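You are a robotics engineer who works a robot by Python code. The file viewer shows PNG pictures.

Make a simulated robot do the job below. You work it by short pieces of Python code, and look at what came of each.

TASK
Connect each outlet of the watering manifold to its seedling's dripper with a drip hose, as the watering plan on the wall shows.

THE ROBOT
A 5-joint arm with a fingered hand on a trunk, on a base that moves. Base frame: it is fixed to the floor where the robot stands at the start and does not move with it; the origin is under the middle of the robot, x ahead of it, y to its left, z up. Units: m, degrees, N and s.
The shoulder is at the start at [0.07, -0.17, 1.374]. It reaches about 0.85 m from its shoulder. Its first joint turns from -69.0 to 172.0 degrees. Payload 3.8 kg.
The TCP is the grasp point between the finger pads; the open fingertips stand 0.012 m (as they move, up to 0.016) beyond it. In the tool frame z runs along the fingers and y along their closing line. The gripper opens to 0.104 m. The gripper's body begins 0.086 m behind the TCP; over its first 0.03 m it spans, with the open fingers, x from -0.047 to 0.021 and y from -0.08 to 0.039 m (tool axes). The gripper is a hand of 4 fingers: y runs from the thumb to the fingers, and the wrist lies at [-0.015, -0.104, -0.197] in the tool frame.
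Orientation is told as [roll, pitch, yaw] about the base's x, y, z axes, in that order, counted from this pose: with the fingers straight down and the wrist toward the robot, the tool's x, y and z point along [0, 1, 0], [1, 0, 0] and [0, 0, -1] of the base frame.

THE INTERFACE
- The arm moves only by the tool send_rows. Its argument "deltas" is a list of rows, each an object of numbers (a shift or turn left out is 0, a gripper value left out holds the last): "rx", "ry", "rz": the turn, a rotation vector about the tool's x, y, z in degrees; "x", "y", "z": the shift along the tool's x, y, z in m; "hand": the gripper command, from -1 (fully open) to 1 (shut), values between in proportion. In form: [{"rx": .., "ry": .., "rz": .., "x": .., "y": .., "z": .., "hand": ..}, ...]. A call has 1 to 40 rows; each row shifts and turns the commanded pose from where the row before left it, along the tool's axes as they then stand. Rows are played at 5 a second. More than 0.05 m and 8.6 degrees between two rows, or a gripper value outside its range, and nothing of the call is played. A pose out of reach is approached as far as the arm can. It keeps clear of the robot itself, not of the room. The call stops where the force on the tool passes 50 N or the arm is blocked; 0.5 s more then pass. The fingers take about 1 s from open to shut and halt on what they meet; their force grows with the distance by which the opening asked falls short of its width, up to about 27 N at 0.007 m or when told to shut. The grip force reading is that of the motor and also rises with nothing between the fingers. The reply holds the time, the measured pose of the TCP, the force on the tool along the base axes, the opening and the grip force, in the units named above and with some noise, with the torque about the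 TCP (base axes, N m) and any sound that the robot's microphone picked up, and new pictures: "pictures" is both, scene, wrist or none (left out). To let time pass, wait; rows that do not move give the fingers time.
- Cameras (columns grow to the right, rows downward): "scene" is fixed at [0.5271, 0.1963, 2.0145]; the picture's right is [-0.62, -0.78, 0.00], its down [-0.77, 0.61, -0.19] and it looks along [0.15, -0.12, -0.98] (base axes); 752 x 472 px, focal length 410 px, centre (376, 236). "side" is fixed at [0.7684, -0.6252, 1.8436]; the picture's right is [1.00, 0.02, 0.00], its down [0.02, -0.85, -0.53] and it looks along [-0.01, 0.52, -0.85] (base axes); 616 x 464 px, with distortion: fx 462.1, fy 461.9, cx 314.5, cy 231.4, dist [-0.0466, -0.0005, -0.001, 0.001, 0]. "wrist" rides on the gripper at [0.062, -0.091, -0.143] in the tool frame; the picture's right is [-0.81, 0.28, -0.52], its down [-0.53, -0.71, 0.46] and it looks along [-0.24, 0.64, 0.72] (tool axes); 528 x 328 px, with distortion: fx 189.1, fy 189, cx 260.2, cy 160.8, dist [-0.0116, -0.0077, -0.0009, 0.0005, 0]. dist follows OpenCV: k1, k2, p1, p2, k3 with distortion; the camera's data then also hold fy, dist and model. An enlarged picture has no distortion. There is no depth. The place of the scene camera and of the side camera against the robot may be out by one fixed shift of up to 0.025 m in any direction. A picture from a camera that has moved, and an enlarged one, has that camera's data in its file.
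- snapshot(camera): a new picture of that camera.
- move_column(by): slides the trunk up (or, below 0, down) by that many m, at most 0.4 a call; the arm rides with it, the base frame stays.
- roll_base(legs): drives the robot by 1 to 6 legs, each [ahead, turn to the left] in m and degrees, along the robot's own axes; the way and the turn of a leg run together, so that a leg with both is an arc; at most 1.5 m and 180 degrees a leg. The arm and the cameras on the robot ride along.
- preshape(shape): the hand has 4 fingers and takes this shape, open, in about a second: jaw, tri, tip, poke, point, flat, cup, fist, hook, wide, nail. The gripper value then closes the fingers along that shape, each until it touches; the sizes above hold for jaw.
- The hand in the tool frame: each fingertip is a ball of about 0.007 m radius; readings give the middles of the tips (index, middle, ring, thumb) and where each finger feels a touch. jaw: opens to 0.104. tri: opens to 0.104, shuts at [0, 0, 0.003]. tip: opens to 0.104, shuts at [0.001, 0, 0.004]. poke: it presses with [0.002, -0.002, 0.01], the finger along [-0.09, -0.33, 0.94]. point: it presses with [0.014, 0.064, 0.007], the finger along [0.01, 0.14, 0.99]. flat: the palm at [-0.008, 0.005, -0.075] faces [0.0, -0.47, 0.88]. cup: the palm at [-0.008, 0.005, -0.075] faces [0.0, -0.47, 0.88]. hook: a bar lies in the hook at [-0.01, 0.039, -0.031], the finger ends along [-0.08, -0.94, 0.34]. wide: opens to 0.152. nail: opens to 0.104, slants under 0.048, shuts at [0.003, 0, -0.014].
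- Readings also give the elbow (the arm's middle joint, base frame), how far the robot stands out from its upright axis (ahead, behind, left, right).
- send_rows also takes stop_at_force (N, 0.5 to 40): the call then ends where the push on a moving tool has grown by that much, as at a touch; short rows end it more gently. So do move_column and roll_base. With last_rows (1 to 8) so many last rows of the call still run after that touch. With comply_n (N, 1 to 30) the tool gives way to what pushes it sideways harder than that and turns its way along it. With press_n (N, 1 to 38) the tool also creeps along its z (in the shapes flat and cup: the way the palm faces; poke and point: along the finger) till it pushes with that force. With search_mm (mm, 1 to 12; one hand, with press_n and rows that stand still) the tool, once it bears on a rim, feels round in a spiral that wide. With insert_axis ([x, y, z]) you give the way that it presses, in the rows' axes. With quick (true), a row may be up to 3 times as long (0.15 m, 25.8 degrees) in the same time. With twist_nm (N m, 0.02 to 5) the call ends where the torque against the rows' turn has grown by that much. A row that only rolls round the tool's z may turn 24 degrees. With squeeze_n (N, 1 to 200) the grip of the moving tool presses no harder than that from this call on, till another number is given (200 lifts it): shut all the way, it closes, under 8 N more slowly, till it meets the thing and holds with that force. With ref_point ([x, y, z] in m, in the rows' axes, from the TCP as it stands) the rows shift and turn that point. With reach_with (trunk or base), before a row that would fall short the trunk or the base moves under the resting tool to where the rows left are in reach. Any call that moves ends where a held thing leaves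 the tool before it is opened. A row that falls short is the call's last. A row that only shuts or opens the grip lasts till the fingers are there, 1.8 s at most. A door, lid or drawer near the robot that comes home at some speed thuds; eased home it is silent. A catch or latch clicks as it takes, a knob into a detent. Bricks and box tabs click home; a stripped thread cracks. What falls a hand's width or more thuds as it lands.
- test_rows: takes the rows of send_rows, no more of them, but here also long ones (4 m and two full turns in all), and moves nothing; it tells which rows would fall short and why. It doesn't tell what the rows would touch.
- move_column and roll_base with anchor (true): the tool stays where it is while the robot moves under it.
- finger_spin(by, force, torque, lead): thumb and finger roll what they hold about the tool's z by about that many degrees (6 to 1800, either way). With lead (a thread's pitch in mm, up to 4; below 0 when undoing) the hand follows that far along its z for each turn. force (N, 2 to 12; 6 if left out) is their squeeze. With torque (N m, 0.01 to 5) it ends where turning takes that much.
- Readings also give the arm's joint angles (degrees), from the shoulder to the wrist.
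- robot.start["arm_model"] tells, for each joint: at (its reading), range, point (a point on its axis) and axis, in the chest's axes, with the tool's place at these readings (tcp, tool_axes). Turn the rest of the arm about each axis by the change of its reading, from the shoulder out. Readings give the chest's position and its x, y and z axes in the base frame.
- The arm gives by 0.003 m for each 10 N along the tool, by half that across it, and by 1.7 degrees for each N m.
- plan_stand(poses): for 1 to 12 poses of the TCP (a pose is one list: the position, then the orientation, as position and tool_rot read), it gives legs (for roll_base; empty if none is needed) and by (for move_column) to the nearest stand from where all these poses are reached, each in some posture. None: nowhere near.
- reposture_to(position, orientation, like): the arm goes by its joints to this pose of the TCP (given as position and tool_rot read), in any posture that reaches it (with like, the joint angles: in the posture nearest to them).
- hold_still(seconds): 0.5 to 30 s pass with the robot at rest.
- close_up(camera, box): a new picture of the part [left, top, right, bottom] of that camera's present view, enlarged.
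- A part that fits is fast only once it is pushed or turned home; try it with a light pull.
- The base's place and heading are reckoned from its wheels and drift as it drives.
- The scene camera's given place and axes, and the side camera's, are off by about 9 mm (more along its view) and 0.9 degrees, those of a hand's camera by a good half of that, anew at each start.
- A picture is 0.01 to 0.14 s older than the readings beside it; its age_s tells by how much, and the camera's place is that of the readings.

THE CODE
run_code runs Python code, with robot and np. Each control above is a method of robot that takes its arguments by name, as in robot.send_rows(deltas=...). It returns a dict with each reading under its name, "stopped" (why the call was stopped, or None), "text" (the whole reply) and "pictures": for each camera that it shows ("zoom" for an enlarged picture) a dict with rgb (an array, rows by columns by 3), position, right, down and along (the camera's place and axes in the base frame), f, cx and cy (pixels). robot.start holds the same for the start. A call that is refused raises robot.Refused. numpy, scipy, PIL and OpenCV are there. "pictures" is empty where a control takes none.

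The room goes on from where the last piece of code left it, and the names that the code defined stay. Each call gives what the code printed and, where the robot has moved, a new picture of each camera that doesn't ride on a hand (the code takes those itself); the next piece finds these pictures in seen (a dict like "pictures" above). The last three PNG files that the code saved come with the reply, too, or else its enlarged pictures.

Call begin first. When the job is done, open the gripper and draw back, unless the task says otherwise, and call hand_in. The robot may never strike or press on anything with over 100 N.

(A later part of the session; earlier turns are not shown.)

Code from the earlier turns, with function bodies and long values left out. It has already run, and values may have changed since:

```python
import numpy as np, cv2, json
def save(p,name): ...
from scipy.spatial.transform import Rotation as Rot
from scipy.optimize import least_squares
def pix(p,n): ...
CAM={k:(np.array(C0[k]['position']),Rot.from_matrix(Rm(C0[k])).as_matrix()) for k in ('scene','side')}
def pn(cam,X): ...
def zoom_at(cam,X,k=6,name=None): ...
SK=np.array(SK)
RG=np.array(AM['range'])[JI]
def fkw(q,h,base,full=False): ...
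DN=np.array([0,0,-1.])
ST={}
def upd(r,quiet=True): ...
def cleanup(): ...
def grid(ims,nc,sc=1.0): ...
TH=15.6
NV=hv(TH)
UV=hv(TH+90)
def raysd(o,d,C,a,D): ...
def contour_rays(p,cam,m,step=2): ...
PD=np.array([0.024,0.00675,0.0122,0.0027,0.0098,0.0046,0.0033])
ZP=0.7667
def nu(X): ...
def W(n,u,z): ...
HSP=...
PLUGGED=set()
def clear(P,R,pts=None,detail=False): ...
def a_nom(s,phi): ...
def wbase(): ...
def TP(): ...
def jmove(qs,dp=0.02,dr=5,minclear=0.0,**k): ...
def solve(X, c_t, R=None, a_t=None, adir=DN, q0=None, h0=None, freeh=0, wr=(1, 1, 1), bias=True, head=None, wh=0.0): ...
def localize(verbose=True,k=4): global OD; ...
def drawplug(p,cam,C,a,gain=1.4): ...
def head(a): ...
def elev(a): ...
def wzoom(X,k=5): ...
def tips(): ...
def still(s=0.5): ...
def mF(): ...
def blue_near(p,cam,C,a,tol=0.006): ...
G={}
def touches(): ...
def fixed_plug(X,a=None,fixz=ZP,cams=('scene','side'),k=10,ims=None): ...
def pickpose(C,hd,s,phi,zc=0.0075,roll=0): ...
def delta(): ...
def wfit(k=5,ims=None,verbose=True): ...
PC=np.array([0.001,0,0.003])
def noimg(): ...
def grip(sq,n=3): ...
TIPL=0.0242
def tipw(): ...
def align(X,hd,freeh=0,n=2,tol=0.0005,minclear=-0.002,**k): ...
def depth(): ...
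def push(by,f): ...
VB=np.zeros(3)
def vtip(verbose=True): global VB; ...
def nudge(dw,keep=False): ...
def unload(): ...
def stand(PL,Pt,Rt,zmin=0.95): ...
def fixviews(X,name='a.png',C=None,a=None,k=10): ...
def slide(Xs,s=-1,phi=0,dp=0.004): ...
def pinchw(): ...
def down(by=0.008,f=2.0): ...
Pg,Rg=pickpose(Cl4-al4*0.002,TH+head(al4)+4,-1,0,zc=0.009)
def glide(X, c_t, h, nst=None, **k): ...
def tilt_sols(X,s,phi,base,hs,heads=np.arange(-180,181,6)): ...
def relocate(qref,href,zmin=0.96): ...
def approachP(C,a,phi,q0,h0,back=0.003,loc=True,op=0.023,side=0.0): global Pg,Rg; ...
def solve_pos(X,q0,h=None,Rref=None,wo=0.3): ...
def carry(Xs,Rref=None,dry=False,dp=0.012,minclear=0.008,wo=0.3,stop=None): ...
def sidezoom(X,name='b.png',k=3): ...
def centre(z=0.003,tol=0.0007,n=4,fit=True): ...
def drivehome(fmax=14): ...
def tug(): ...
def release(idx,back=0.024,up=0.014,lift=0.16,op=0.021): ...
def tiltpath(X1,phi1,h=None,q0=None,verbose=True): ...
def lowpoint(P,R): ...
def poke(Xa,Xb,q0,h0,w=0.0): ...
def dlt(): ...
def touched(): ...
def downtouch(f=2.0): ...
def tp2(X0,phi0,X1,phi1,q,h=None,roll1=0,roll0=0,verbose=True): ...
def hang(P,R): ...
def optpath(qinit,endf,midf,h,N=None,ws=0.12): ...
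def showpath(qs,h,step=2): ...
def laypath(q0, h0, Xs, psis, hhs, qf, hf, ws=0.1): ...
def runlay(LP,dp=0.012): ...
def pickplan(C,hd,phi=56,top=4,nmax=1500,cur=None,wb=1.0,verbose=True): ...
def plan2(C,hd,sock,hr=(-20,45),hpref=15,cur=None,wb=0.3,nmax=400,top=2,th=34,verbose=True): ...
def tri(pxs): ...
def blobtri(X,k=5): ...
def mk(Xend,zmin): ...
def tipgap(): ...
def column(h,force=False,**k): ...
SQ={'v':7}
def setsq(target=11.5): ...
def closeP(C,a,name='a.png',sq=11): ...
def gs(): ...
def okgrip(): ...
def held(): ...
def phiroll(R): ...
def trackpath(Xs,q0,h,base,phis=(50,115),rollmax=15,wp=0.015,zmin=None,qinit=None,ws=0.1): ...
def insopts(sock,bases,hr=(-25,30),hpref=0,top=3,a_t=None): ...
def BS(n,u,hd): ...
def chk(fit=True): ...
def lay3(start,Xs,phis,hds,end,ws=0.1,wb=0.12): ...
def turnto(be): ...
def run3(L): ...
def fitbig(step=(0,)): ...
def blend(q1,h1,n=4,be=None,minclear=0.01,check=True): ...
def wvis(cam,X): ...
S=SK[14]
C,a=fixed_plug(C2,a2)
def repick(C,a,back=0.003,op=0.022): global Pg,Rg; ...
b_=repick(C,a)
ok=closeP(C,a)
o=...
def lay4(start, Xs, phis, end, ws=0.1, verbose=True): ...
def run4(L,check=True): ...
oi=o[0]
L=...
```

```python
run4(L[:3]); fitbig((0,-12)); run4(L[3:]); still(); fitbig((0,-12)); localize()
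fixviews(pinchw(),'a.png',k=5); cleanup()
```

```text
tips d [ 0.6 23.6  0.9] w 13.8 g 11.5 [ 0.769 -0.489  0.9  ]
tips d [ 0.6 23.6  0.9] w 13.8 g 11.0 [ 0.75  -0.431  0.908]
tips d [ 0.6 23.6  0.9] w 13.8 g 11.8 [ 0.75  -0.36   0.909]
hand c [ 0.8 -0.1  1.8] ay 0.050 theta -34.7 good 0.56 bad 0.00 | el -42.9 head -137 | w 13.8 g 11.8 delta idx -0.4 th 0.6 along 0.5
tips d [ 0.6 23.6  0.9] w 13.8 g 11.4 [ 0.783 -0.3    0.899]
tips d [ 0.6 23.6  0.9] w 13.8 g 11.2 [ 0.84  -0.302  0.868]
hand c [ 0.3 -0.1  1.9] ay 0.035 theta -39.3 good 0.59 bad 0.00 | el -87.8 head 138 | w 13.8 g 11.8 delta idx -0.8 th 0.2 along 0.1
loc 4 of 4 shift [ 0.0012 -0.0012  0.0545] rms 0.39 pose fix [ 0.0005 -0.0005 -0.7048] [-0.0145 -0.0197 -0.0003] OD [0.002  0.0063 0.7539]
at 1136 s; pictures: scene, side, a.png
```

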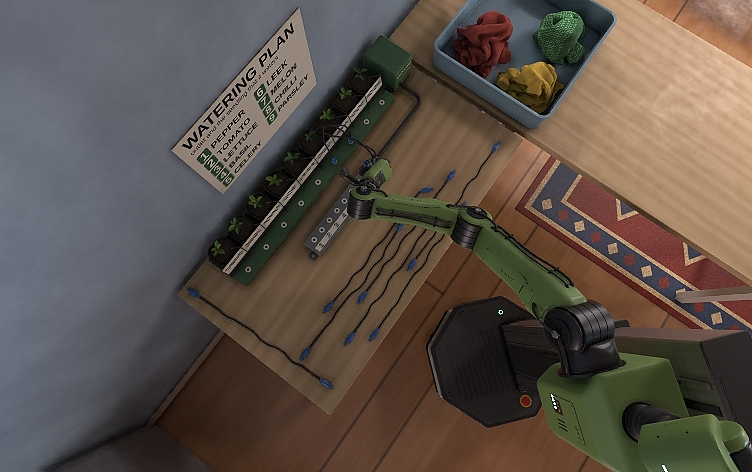

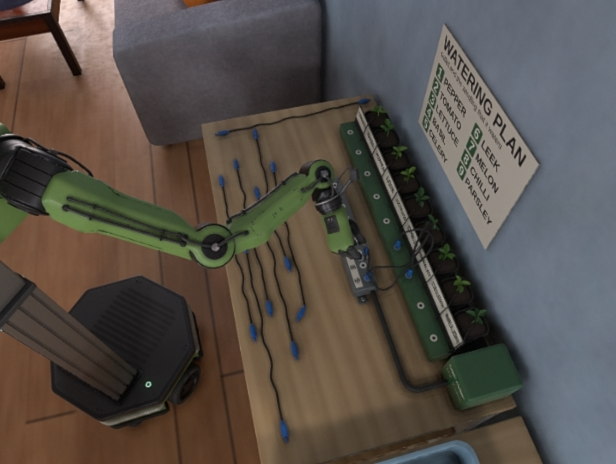

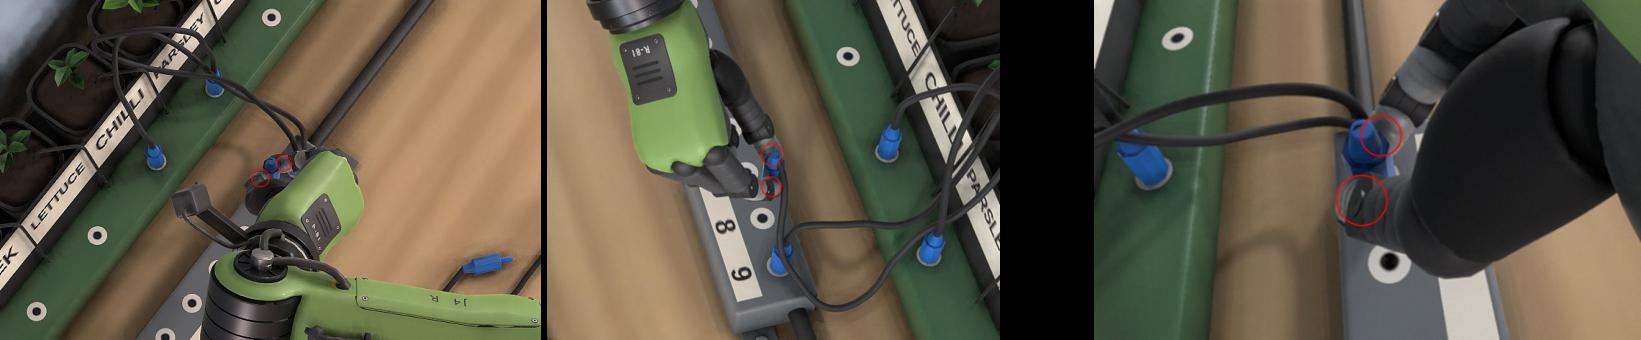

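```python
def insert(idx,H,freeh=0.1):
    global S
    S=SK[idx]; align(S+[0,0,0.015],H,freeh=freeh,n=1); assert okgrip()
    if not centre(): print('not centred')
    push(0.009,3); wfit(); e=vtip()
    if -e[2]<0.004 and mF()[2]<1.5: push(0.004,4); wfit(); e=vtip()
    print(gs())
    if -e[2]>0.0035 and okgrip(): r=drivehome(); print('snapped',r,gs()); return r
    return False
sn=insert(7,-18); P,R=TP(); fixviews(tipw(),'a.png',k=9); cleanup()
```

```text
tip err [ 1.4 -0.5 -0.4] tilt 0.5 H -17 q [  20.1   55.2   68.9 -102.5  146.3] h 1.1363 F [-0.88  0.01  0.42]
hand c [ 0.4 -0.1  2.6] ay 0.039 theta -37.1 good 0.62 bad 0.00 | el -87.3 head -27 | w 13.7 g 11.7 delta idx -0.3 th 0.7 along -0.4
vtip lat [ 1.7 -0.2] depth -14.0 (rings)
vtip lat [-0.1  1.7] depth -18.8 (rings)
t 1144.9 P [ 0.8856 -0.0814  0.822 ] rot [39.0, -2.6, -87.4] q [ 15.2  56.6  72.9 -99.9 141.9] h 1.1253 base [ 0.0731 -0.1098 63.8373] F [-0.3  0.   0.7] w 0.0113 g 14.4 stop the force on the tool changed by as much as was asked; the commanded pose is now the measured one {'touch': [[0.0008, 0.0082, 0.0036], None, None, [0.0004, -0.0044, 0.0022]]}
vtip lat [2. 2.] depth -24.0 (rings)
t 1149.0 P [ 0.8855 -0.0841  0.8244] rot [29.0, -5.8, -84.5] q [  21.2   55.9   67.5 -102.3  128.8] h 1.125 base [ 0.0728 -0.1098 63.8373] F [ 0.3 -0.5  1.7] w 0.0092 g 13.9 stop the force on the tool changed by as much as was asked; the commanded pose is now the measured one {'touch': [[0.0005, 0.0076, 0.0042], None, None, [-0.0002, -0.005, 0.0029]]}
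vtip lat [-0.3 -0.8] depth -23.2 (rings)
t 1152.0 P [ 0.8848 -0.0838  0.8239] rot [29.0, -5.0, -85.5] q [  22.1   55.7   66.8 -102.7  129.2] h 1.1251 base [ 0.0708 -0.1096 63.8398] F [-0.9  0.5  2.7] w 0.0068 g 25.8 stop the force on the tool changed by as much as was asked; the commanded pose is now the measured one {'touch': [[0.0002, 0.0095, 0.0042], None, None, [-0.0008, -0.0041, 0.0018]]}
vtip lat [0.2 0.2] depth -23.4 (rings)
push stop  Fz 1.2 depth -24.5 lat [-0.2 -0.4] F nu [-0.2  0.2  3. ] w 6.1 g 25.0 
hand c [ 12.5  -0.2 -17. ] ay -0.092 theta -30.8 good 0.18 bad 0.08 | el -88.2 head 161 | w 6.1 g 25.0 delta idx -0.9 th 2.2 along 23.9
vtip lat [-0.8  0.4] depth -23.9 (rings)
tips d [ 3.4 20.7  0.4] w 6.1 g 25.0
at 1154 s; pictures: scene, side, a.png
```

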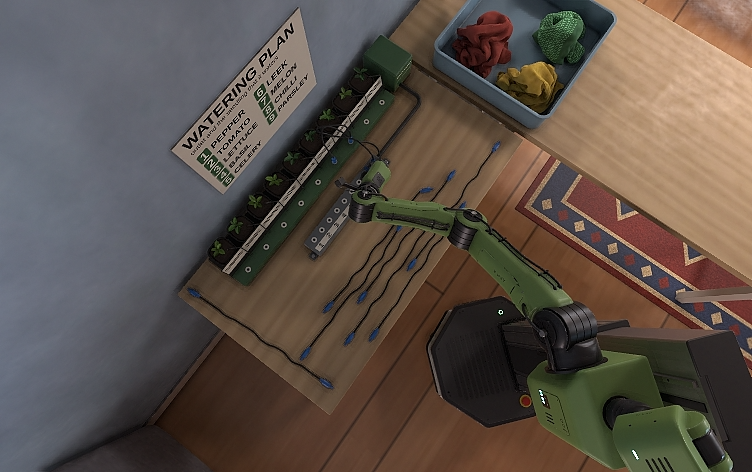

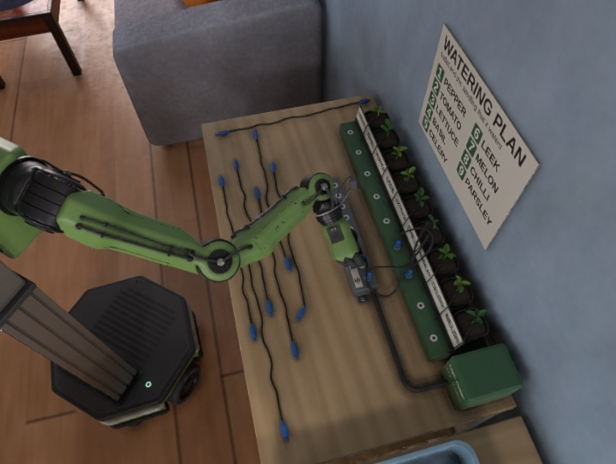

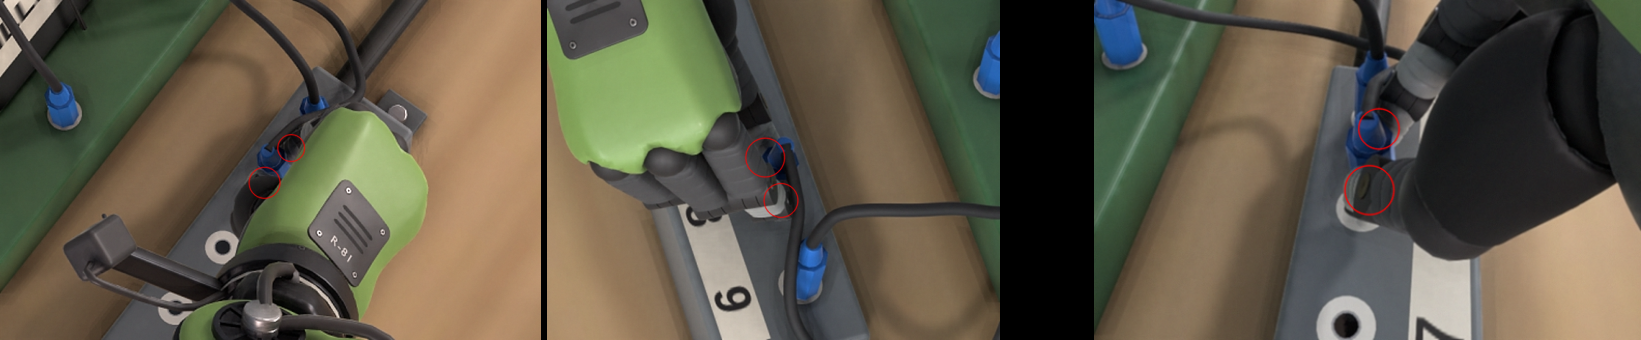

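```python
upd(robot.move_column(by=0.010)); still(1); print(gs(),nu(pinchw()),mF()); touches()
print(PD,TIPL)
X=pinchw(); cam,p=wzoom(X,7); br=lambda p:np.clip(p['rgb']*1.5,0,255).astype(np.uint8)
save(grid([br(zoom_at('scene',X,24)),br(zoom_at('side',X,24)),br(p)],2),'a.png'); cleanup()
```

```text
tips d [ 3.8 21.9  0.8] w 6.2 g 11.9 [ 0.8399 -0.3027  0.83  ] [-0.25  0.14 -0.41]
touch [([0.1, 7.4, 4.2], 'z 68.9'), None, None, ([-1.3, -4.7, 3.2], 'z 68.1')]
[0.024  0.0067 0.0122 0.0027 0.0098 0.0046 0.0033] 0.0242
at 1156 s; pictures: scene, side, a.png
```

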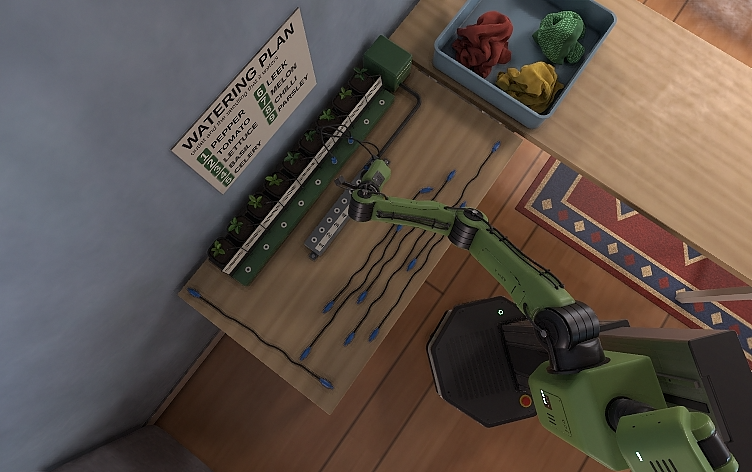

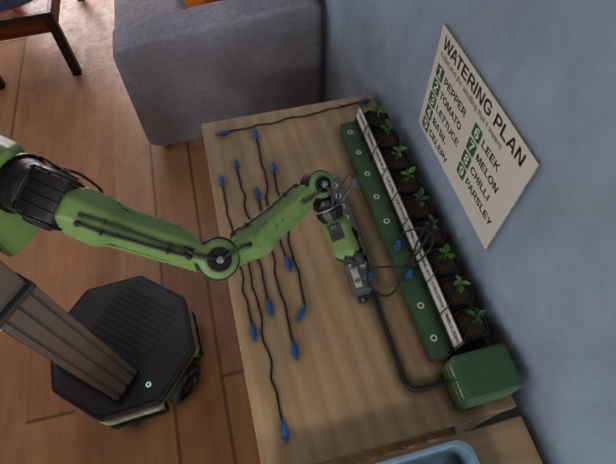

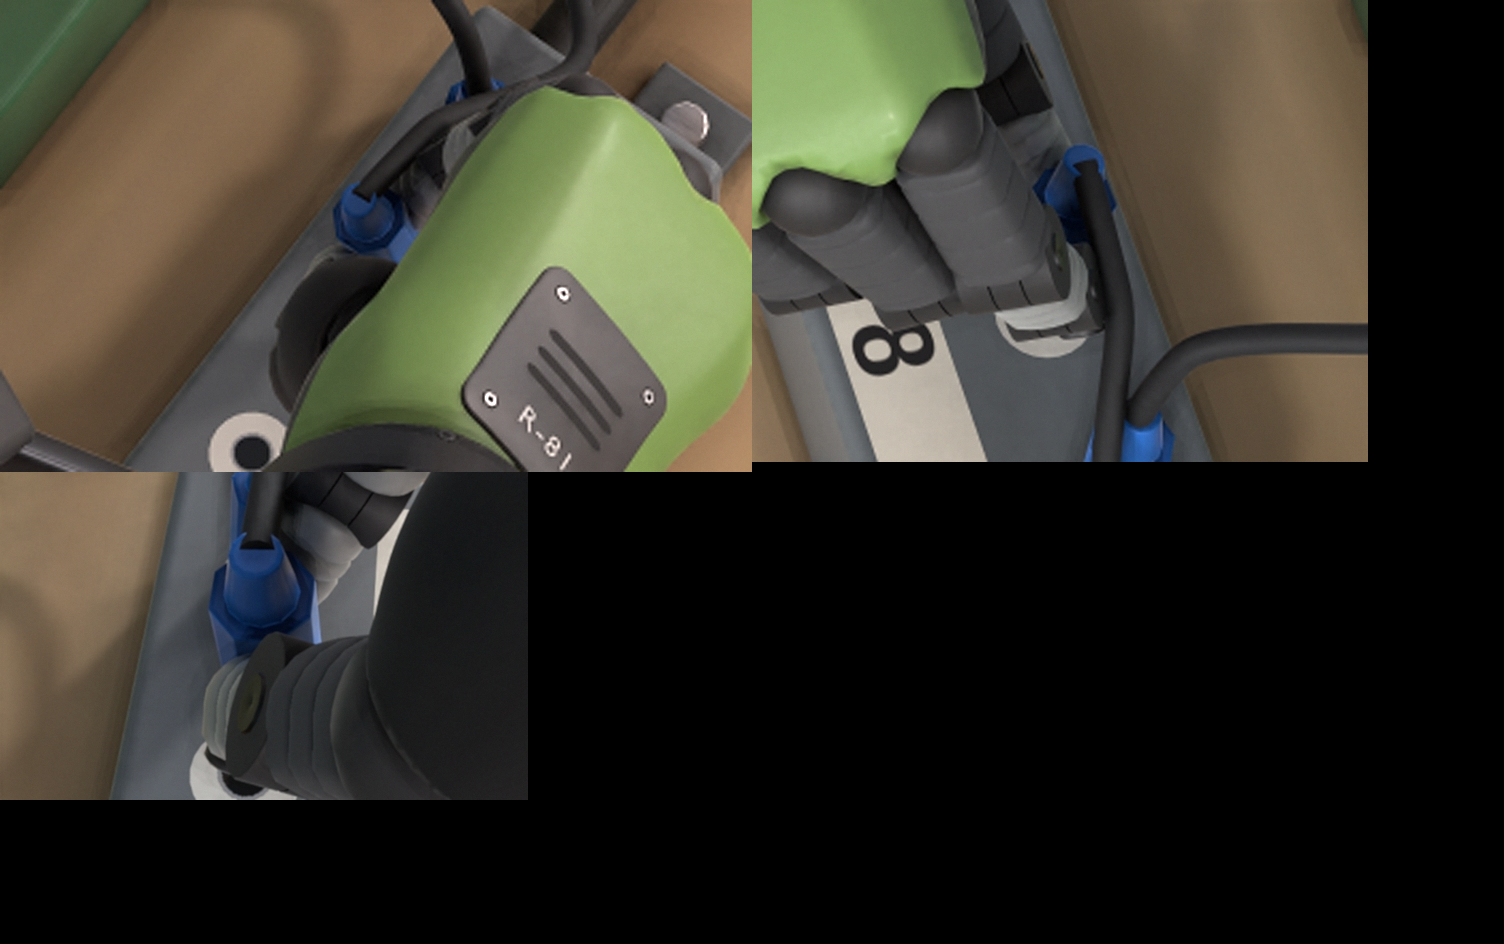

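```python
def fitrays(O,Dd,C0_,a0,prior,fs=0.0002):
    a0=a0/np.linalg.norm(a0); e1=np.cross(a0,[0,0,1.]) if abs(a0[2])<0.9 else np.cross(a0,[1.,0,0]); e1/=np.linalg.norm(e1); e2=np.cross(e1,a0)
    def un(x): a=a0+e1*x[3]*0.03+e2*x[4]*0.03; return C0_+x[:3]*0.001,a/np.linalg.norm(a)
    def f(x,sc):
        C,a=un(x); d=raysd(O,Dd,C,a,PD)/fs
        e=np.where(d<0,np.sign(d)*sc*np.sqrt(np.log1p((d/sc)**2)),np.sign(d)*2*sc*np.sqrt(np.log1p((d/sc/2)**2)))*0.4
        return np.concatenate([e,x*0.02,prior(C,a)])
    x=np.full(5,1e-2)
    for sc in (6,2,0.8): x=least_squares(lambda y,sc:f(y-100,sc),x+100,args=(sc,),diff_step=2e-4,max_nfev=25).x-100
    C,a=un(x); d=raysd(O,Dd,C,a,PD)
    return C,a,float((np.abs(d)<0.0004).mean()),float((d>0.0008).mean())
def wfit(k=5,ims=None,verbose=True):
    P,R=TP(); C=P+R@G['c']; a=R@G['a']; cam,p=wzoom(C+a*0.004,k); m=blue_near(p,cam,C,a,0.008)
    if m.sum()<200:
        print('plug not seen in hand')
        if ims is not None: ims.append(p['rgb'])
        return None
    O,Dd,uv=contour_rays(p,cam,m); keep=np.ones(len(O),bool); dme=raysd(O,Dd,C,a,PD)
    for i in PLUGGED:
        if np.linalg.norm(SK[i]-C)<0.35: keep&=~((raysd(O,Dd,SK[i]+[0,0,0.012],DN,PD)<0.002)&(dme>0.0006))
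    keep&=dme<0.007
    if keep.sum()<25: print('few edge points'); return None
    i_,t_=tips(); mid=(i_+t_)/2; c0=G['c'].copy(); al0=float(np.clip((c0-mid)@G['a'],-0.002,0.008))
    def prior(C,a):
        ct=R.T@(C-P); at=R.T@a; d=np.array([-at[2],0,at[0]])
        return [(ct[1]-np.clip(mid[1],-0.002,0.002)*0.3)/0.0004,at[1]/0.04,((ct-mid)@at-al0)/0.0015,((ct-mid)@d)/0.0015]
    C1,a1,g,bad=fitrays(O[keep],Dd[keep],C,a,prior); G['c'],G['a']=R.T@(C1-P),R.T@a1; G['good']=g; G['bad']=bad
    if verbose: print('hand c %s ay %.3f theta %.1f good %.2f bad %.2f | el %.1f head %.0f | g %.1f'%((G['c']*1000).round(1),G['a'][1],np.degrees(np.arctan2(G['a'][0],G['a'][2])),g,bad,elev(a1),head(a1),ST['r']['gripper_force']),delta())
    if ims is not None:
        im=drawplug(p,cam,C1,a1)
        for x in uv[keep]: cv2.circle(im,tuple(np.round(x).astype(int)),1,(255,0,0),-1)
        ims.append(im)
    return C1,a1
G['a']=a_nom(-1,90-33); G['c']=PC+G['a']*0.001
wfit(); ims=[]; wfit(ims=ims); vtip()
P,R=TP(); C1=P+R@G['c']; a1=R@G['a']
for c in CAM: ims.append(drawplug(zoom_at(c,C1,24),c,C1,a1))
save(np.clip(grid(ims,2)*1.5,0,255).astype(np.uint8),'a.png'); cleanup()
```

```text
hand c [0.  0.3 3.7] ay 0.014 theta -35.2 good 0.62 bad 0.00 | el -81.4 head -148 | g 11.9 delta idx -1.0 th 2.6 along -0.1
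hand c [0.1 0.2 3.3] ay 0.032 theta -35.7 good 0.57 bad 0.00 | el -80.4 head -145 | g 11.9 delta idx -1.2 th 2.3 along 0.4
vtip lat [-4.5 -4.5] depth -9.6 (rings)
at 1156 s; pictures: a.png
```

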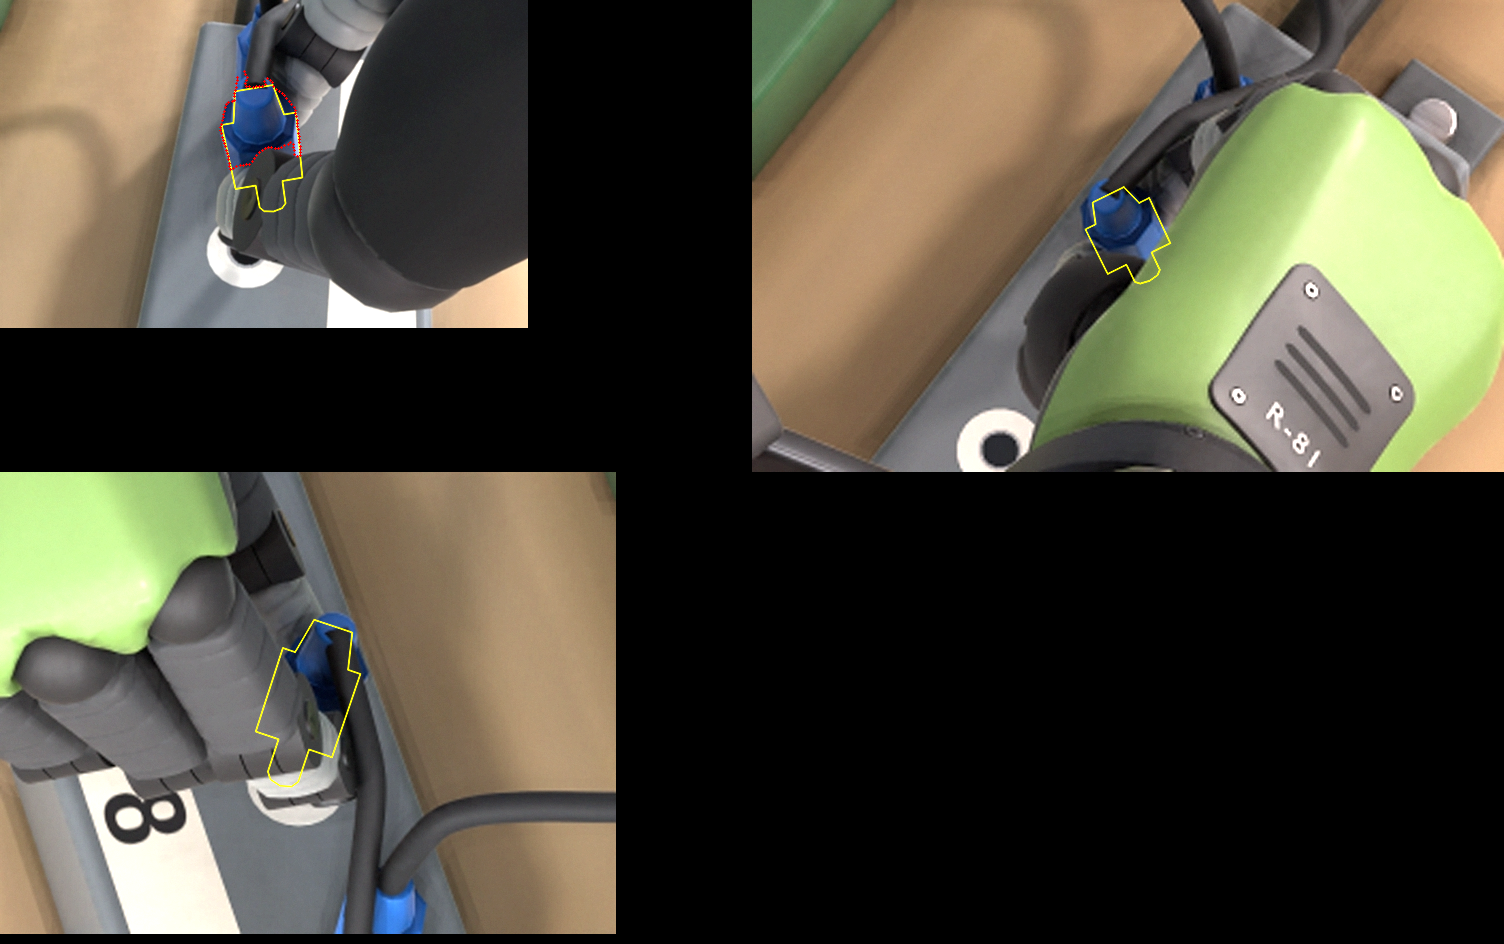

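```python
upd(robot.move_column(by=0.015)); still(); align(S+[0,0,0.028],-18,freeh=0,n=1); wfit(); wfit(); print(gs())
def insert(idx,H,freeh=0.1):
    global S
    S=SK[idx]
    wfit(); align(S+[0,0,0.026],H,freeh=freeh,n=1); assert okgrip()
    cs=[]
    for i in range(2): wfit(); cs.append((G['c'].copy(),G['a'].copy()))
    G['c']=np.mean([c for c,_ in cs],0); G['a']=np.mean([a for _,a in cs],0); G['a']/=np.linalg.norm(G['a'])
    if not centre(fit=False): print('not centred')
    push(0.009,3); wfit(); e=vtip()
    if -e[2]<0.004 and mF()[2]<1.5: push(0.004,4); wfit(); e=vtip()
    print(gs())
    if -e[2]>0.0035 and okgrip(): r=drivehome(); print('snapped',r,gs()); return r
    return False
sn=insert(7,-18,freeh=0); P,R=TP(); fixviews(tipw(),'a.png',P+R@G['c'],R@G['a'],k=12); cleanup()
```

```text
tip err [ 1.  -0.1 -0.3] tilt 0.2 H -18 q [  24.2   54.7   65.7 -104.5  142.5] h 1.147 F [-0.72  0.19  0.03]
hand c [-0.1  0.3  3.7] ay 0.007 theta -36.5 good 0.48 bad 0.04 | el -88.2 head 96 | g 11.7 delta idx -1.1 th 2.5 along -0.1
hand c [-0.2  0.3  3.8] ay -0.002 theta -36.8 good 0.48 bad 0.03 | el -87.6 head 96 | g 11.7 delta idx -1.1 th 2.4 along -0.2
tips d [ 3.8 21.9  0.8] w 6.2 g 11.7
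hand c [-0.2  0.3  3.9] ay -0.004 theta -36.6 good 0.51 bad 0.03 | el -87.6 head 90 | g 11.7 delta idx -1.0 th 2.5 along -0.3
tip err [-0.5  0.7  1. ] tilt 0.1 H -18 q [  20.7   55.5   68.9 -103.3  141.1] h 1.147 F [-0.3   0.17 -0.45]
hand c [-0.3  0.3  3.7] ay -0.001 theta -36.5 good 0.50 bad 0.00 | el -89.6 head -91 | g 11.5 delta idx -1.2 th 2.4 along -0.2
hand c [-0.2  0.3  3.6] ay 0.006 theta -36.3 good 0.49 bad 0.00 | el -89.2 head -85 | g 11.5 delta idx -1.2 th 2.4 along -0.1
vtip lat [-0.6  0.5] depth -26.7 (rings)
vtip lat [-0.3 -0.4] depth -2.5 (rings)
push stop  Fz 0.8 depth -0.6 lat [-0.4 -0.3] F nu [-0.5  0.1  1.9] w 5.4 g 11.6 
hand c [-0.2  0.2  3.7] ay 0.012 theta -37.3 good 0.57 bad 0.00 | el -89.0 head -167 | g 11.6 delta idx -1.1 th 2.4 along -0.2
vtip lat [-0.5 -0.3] depth -0.3 (rings)
tips d [ 3.8 21.9  0.8] w 5.4 g 11.6
at 1166 s; pictures: scene, side, a.png
```

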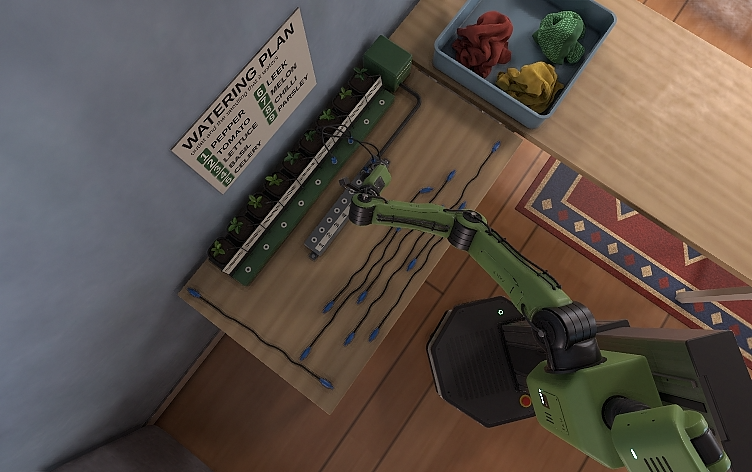

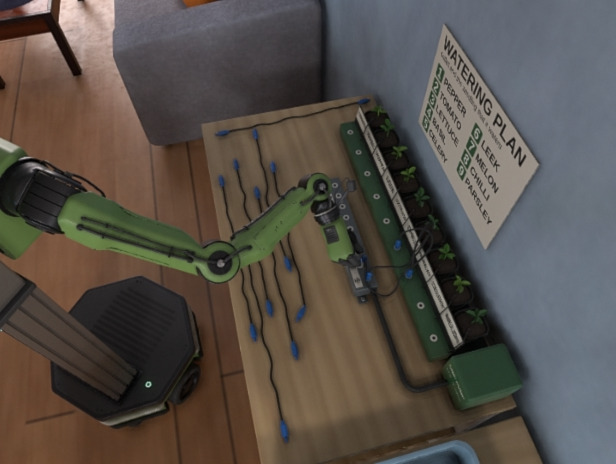

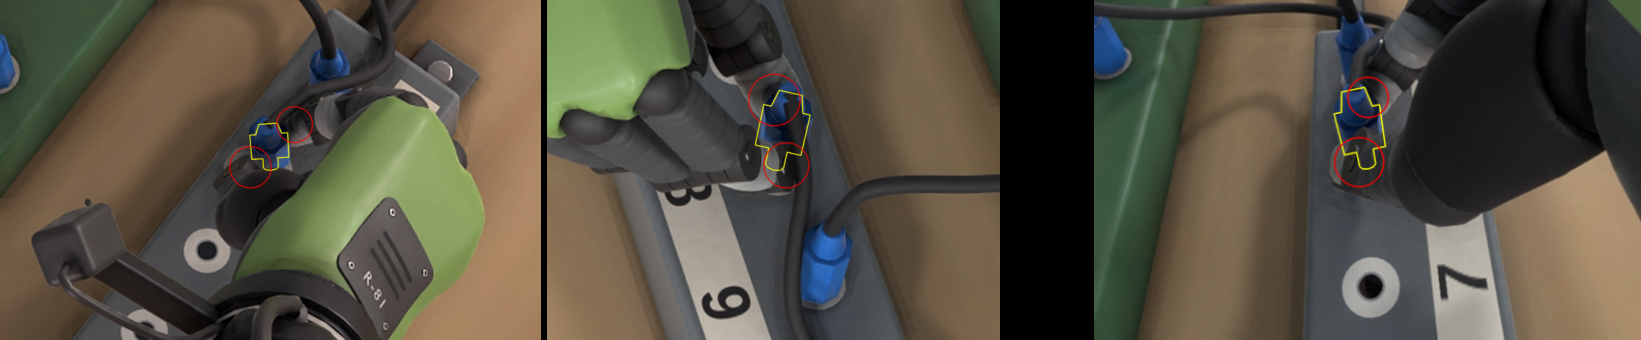

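```python
P,R=TP(); C1=P+R@G['c']; a1=R@G['a']; print(nu(pinchw()),nu(C1),VB*1000); ims=[]; ZZ={}
for c in CAM:
    p=zoom_at(c,(SK[7]+SK[8])/2+[0,0,0.035],30); ZZ[c]=p; im=np.clip(p['rgb']*1.7,0,255).astype(np.uint8); im=cv2.resize(im,None,fx=1.2,fy=1.2)
    for X,col in [(SK[7],(255,0,0)),(SK[7]+[0,0,0.046],(255,255,0)),(SK[7]+[0,0,0.036],(0,255,255)),(SK[8],(255,0,0)),(SK[8]+[0,0,0.0338],(255,255,0)),(SK[8]+[0,0,0.024],(0,255,255))]:
        x=pix(p,pn(c,X))[0]*1.2; cv2.drawMarker(im,tuple(np.round(x).astype(int)),col,cv2.MARKER_CROSS,10,1)
    ims.append(im); print(c,p['f']*1.2/np.linalg.norm(CAM[c][0]-SK[7])/1000,'px/mm')
save(np.hstack([ims[0][:554],ims[1][:554]]),'a.png'); cleanup()
```

```text
[ 0.8411 -0.3005  0.822 ] [ 0.8405 -0.3006  0.8207] [ 0.1888  0.0822 -0.2686]
scene 6.019299504370898 px/mm
side 6.922643071189503 px/mm
at 1166 s; pictures: a.png
```

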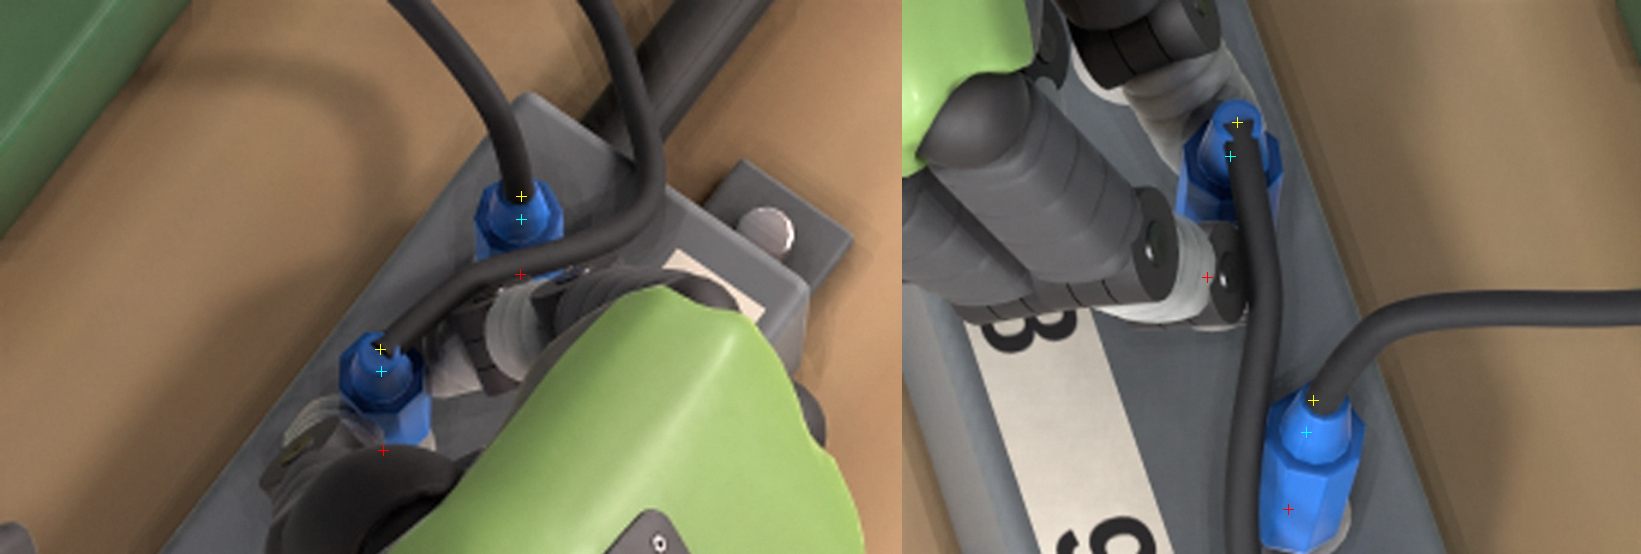

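```python
def retry(dn,du):
    upd(robot.move_column(by=0.0035)); still(0.5)
    # the tip really lies (dn,du) from where I thought: correct the axis
    P,R=TP(); a=R@G['a']+(NV*dn+UV*du)/TIPL*0.7; G['a']=R.T@(a/np.linalg.norm(a)); G['c']=G['c']+R.T@(NV*dn+UV*du)*0.3
    centre(fit=False); push(0.009,3); return vtip()
e=retry(-0.0018,-0.0009); print(gs()); cleanup(); noimg()
```

```text
vtip lat [-2.1 -1.1] depth -3.5 (rings)
vtip lat [ 0.1 -0.3] depth -2.5 (rings)
push stop  Fz -0.5 depth -1.6 lat [ 0.1 -0.2] F nu [-0.6 -0.   0.4] w 5.9 g 11.8 
vtip lat [ 0.2 -0.3] depth -0.7 (rings)
tips d [ 7.  21.9  3.2] w 5.9 g 11.8
at 1170 s; pictures: scene, side, z.png
```

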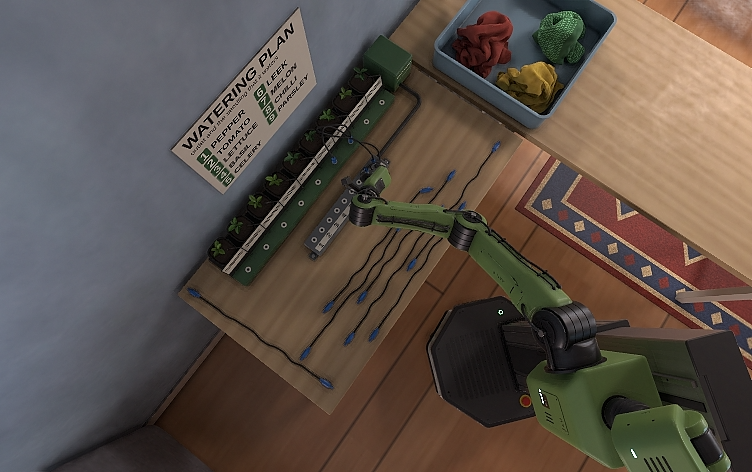

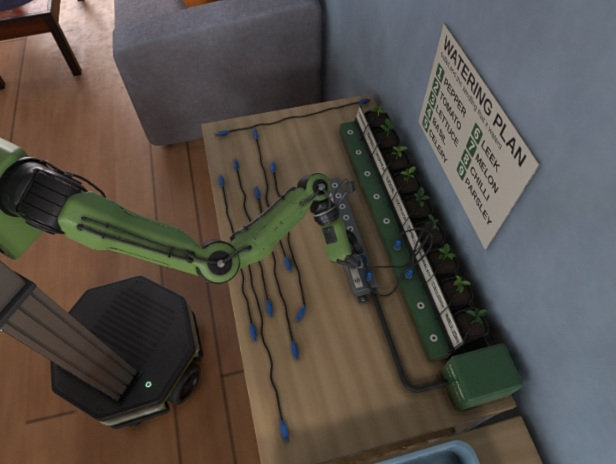

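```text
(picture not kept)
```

```python
SQ['v']=15; grip(15,2); still(0.5); print(gs(),tips()); touches(); ims=[]; wfit(ims=ims); vtip()
def sockview(idx,ref=None,name='a.png',extra=None):
    ims=[]; X0=SK[idx]+[0,0,0.03] if ref is None else (SK[idx]+SK[ref])/2+[0,0,0.035]
    for c in CAM:
        p=zoom_at(c,X0,30); im=np.clip(p['rgb']*1.7,0,255).astype(np.uint8); im=cv2.resize(im,None,fx=1.2,fy=1.2)
        mk=[(SK[idx],(255,0,0)),(SK[idx]+[0,0,0.046],(255,255,0)),(SK[idx]+[0,0,0.036],(0,255,255))]
        if ref is not None: mk+=[(SK[ref],(255,0,0)),(SK[ref]+[0,0,0.0338],(255,255,0)),(SK[ref]+[0,0,0.024],(0,255,255))]
        for X,col in mk:
            x=pix(p,pn(c,X))[0]*1.2; cv2.drawMarker(im,tuple(np.round(x).astype(int)),col,cv2.MARKER_CROSS,10,1)
        ims.append(im[:554])
    save(np.hstack(ims),name)
sockview(7,8); save(cv2.resize(np.clip(ims[0]*1.5,0,255).astype(np.uint8),None,fx=1.6,fy=1.6),'b.png'); cleanup()
```

```text
tips d [ 3.7 22.1  2.1] w 5.4 g 7.2 (array([0.001 , 0.0122, 0.0049]), array([-0.0027, -0.0099,  0.0028]))
touch [([0.0, 8.4, 4.5], 'z 60.3'), None, None, ([-1.1, -6.6, 2.7], 'z 61.8')]
hand c [-0.2  0.3  3.5] ay 0.053 theta -35.7 good 0.54 bad 0.00 | el -86.1 head -20 | g 7.2 delta idx -1.8 th 2.5 along 0.7
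vtip lat [ 2.3 -0.4] depth -0.6 (rings)
at 1172 s; pictures: scene, side, a.png, b.png
```

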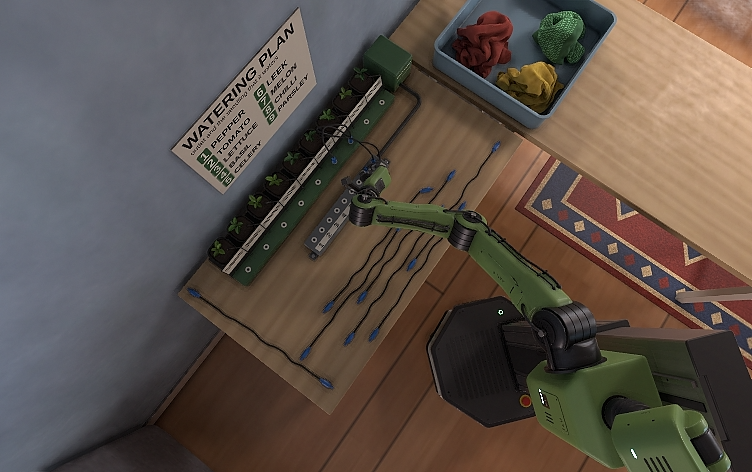

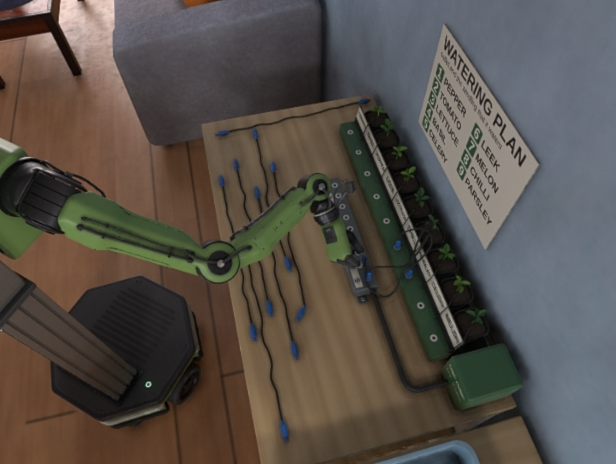

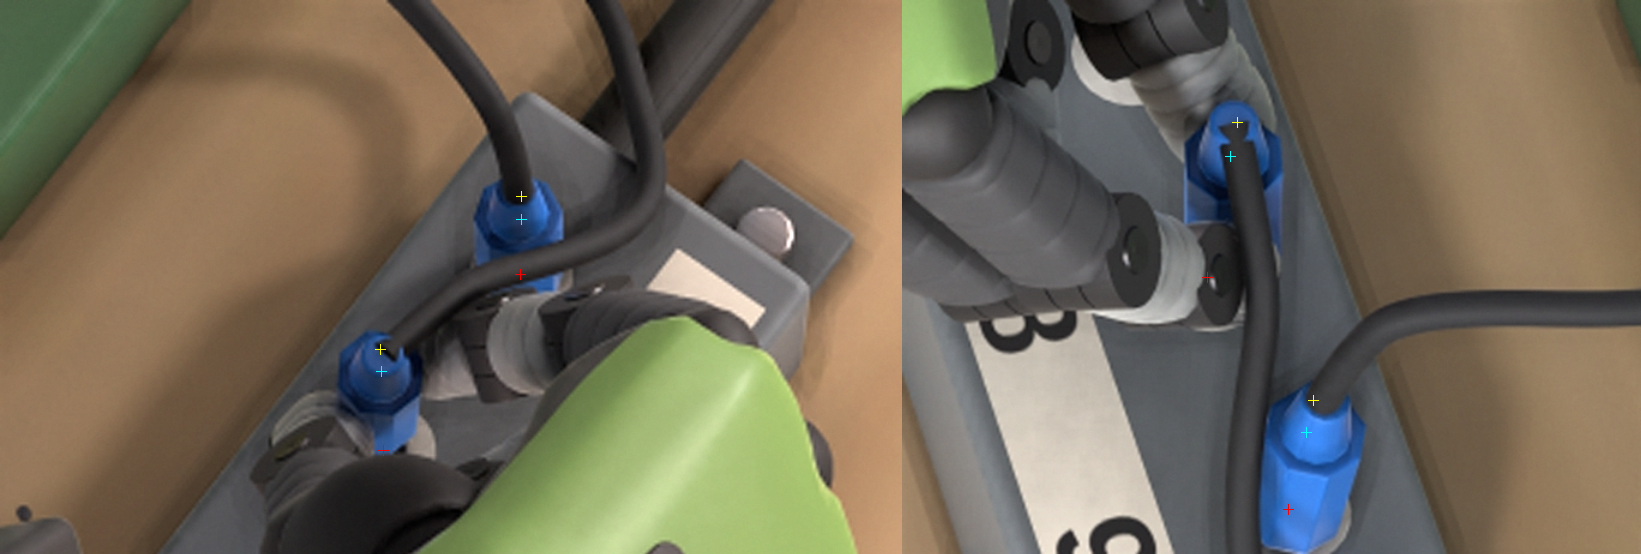

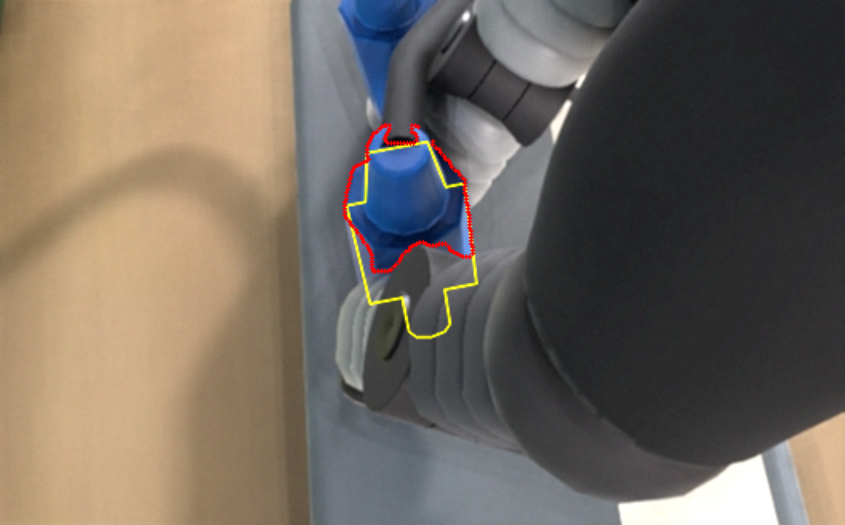

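```python
push(0.006,4); wfit(); e=vtip(); print(gs()); sockview(7,8); cleanup()
```

```text
push stop  Fz 1.4 depth -0.4 lat [3.  0.2] F nu [-0.6 -0.   3. ] w 3.3 g 14.9 
hand c [0.9 0.2 3.8] ay 0.036 theta -35.9 good 0.53 bad 0.00 | el -86.3 head -5 | g 14.9 delta idx -1.1 th 2.8 along 0.3
vtip lat [3.4 0.3] depth -0.5 (rings)
tips d [ 3.  21.8  2.6] w 3.3 g 14.9
at 1173 s; pictures: scene, side, a.png
```

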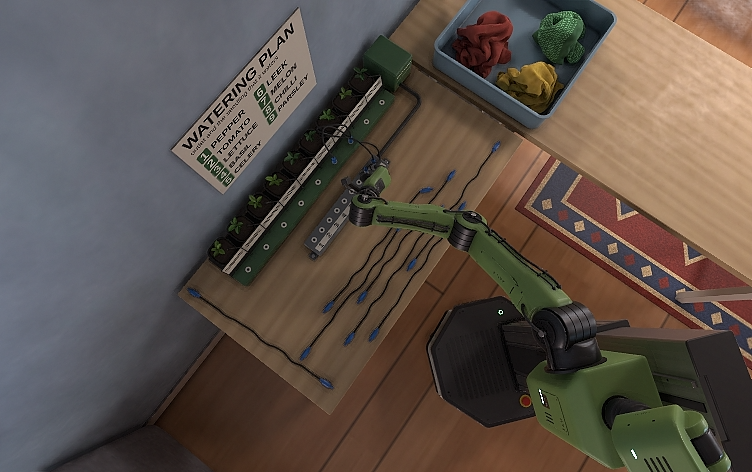

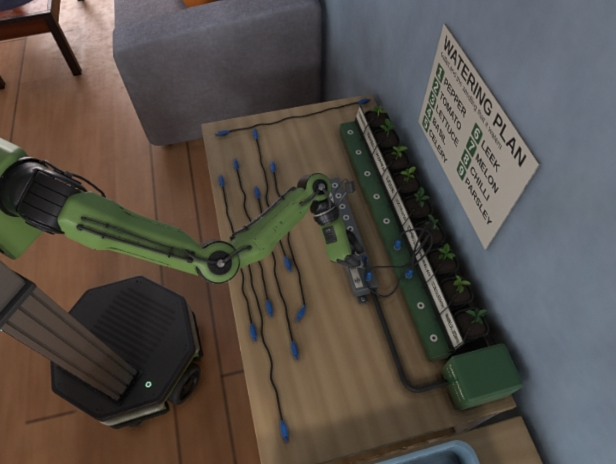

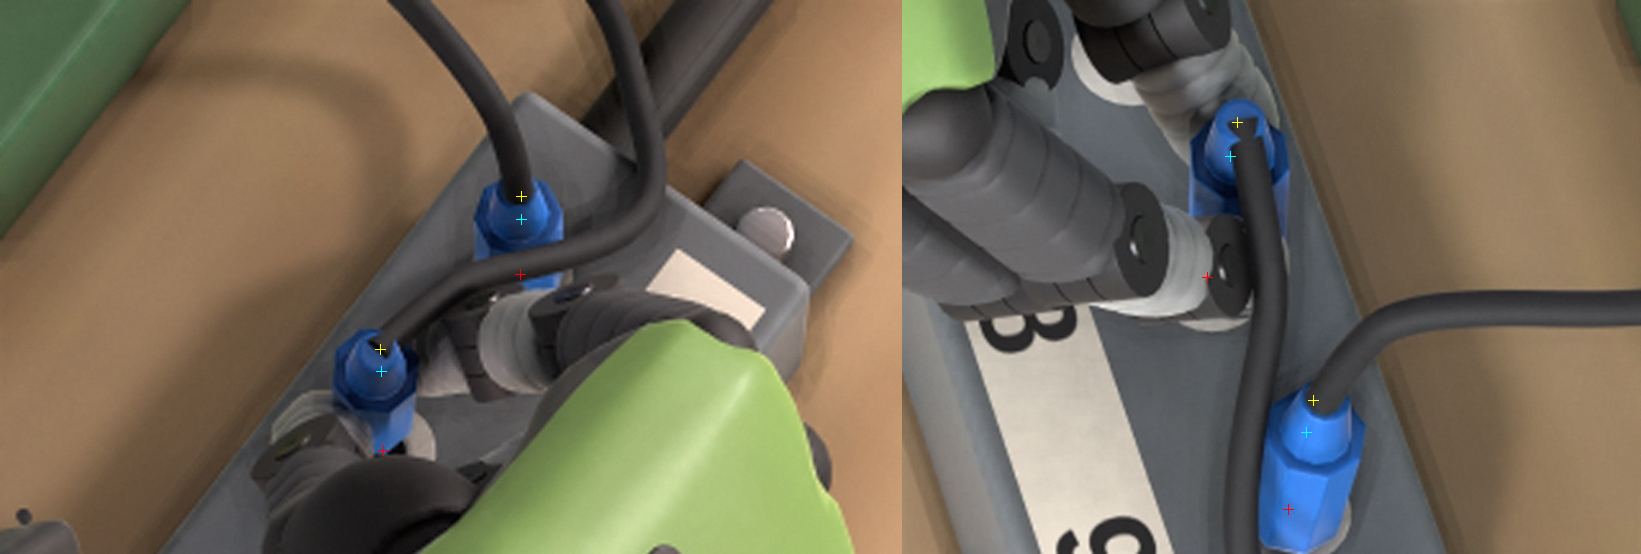

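```python
def aim(off,f=3,fit=True):
    global S
    S0=S.copy(); upd(robot.move_column(by=0.003)); still(0.5)
    if fit: wfit()
    S=S0+NV*off[0]+UV*off[1]
    for i in range(3):
        e=vtip(verbose=False)
        if np.hypot(*e[:2])<0.0004: break
        nudge(-e*[1,1,0],keep=True)
    S=S0; vtip(); push(0.007,f); wfit(); e=vtip()
    if -e[2]<0.003 and mF()[2]<1.2: push(0.004,f+1); wfit(); e=vtip()
    return e
e=aim((0.001,-0.0002)); print(gs()); sockview(7,8); cleanup()
```

```text
hand c [0.3 0.1 3.7] ay 0.031 theta -35.3 good 0.55 bad 0.00 | el -85.7 head -5 | g 6.5 delta idx -0.8 th 1.3 along 0.4
vtip lat [ 1.3 -0.2] depth -2.1 (rings)
push stop  Fz 2.0 depth -1.3 lat [ 0.9 -0.3] F nu [-0.2  0.2  2.2] w 3.8 g 6.5 
hand c [0.2 0.2 3.2] ay 0.021 theta -35.3 good 0.56 bad 0.00 | el -85.5 head 2 | g 6.5 delta idx -1.1 th 0.7 along 0.4
vtip lat [ 0.5 -0.2] depth -0.9 (rings)
tips d [ 0.9 23.3  1.7] w 3.8 g 6.5
at 1177 s; pictures: scene, side, a.png
```

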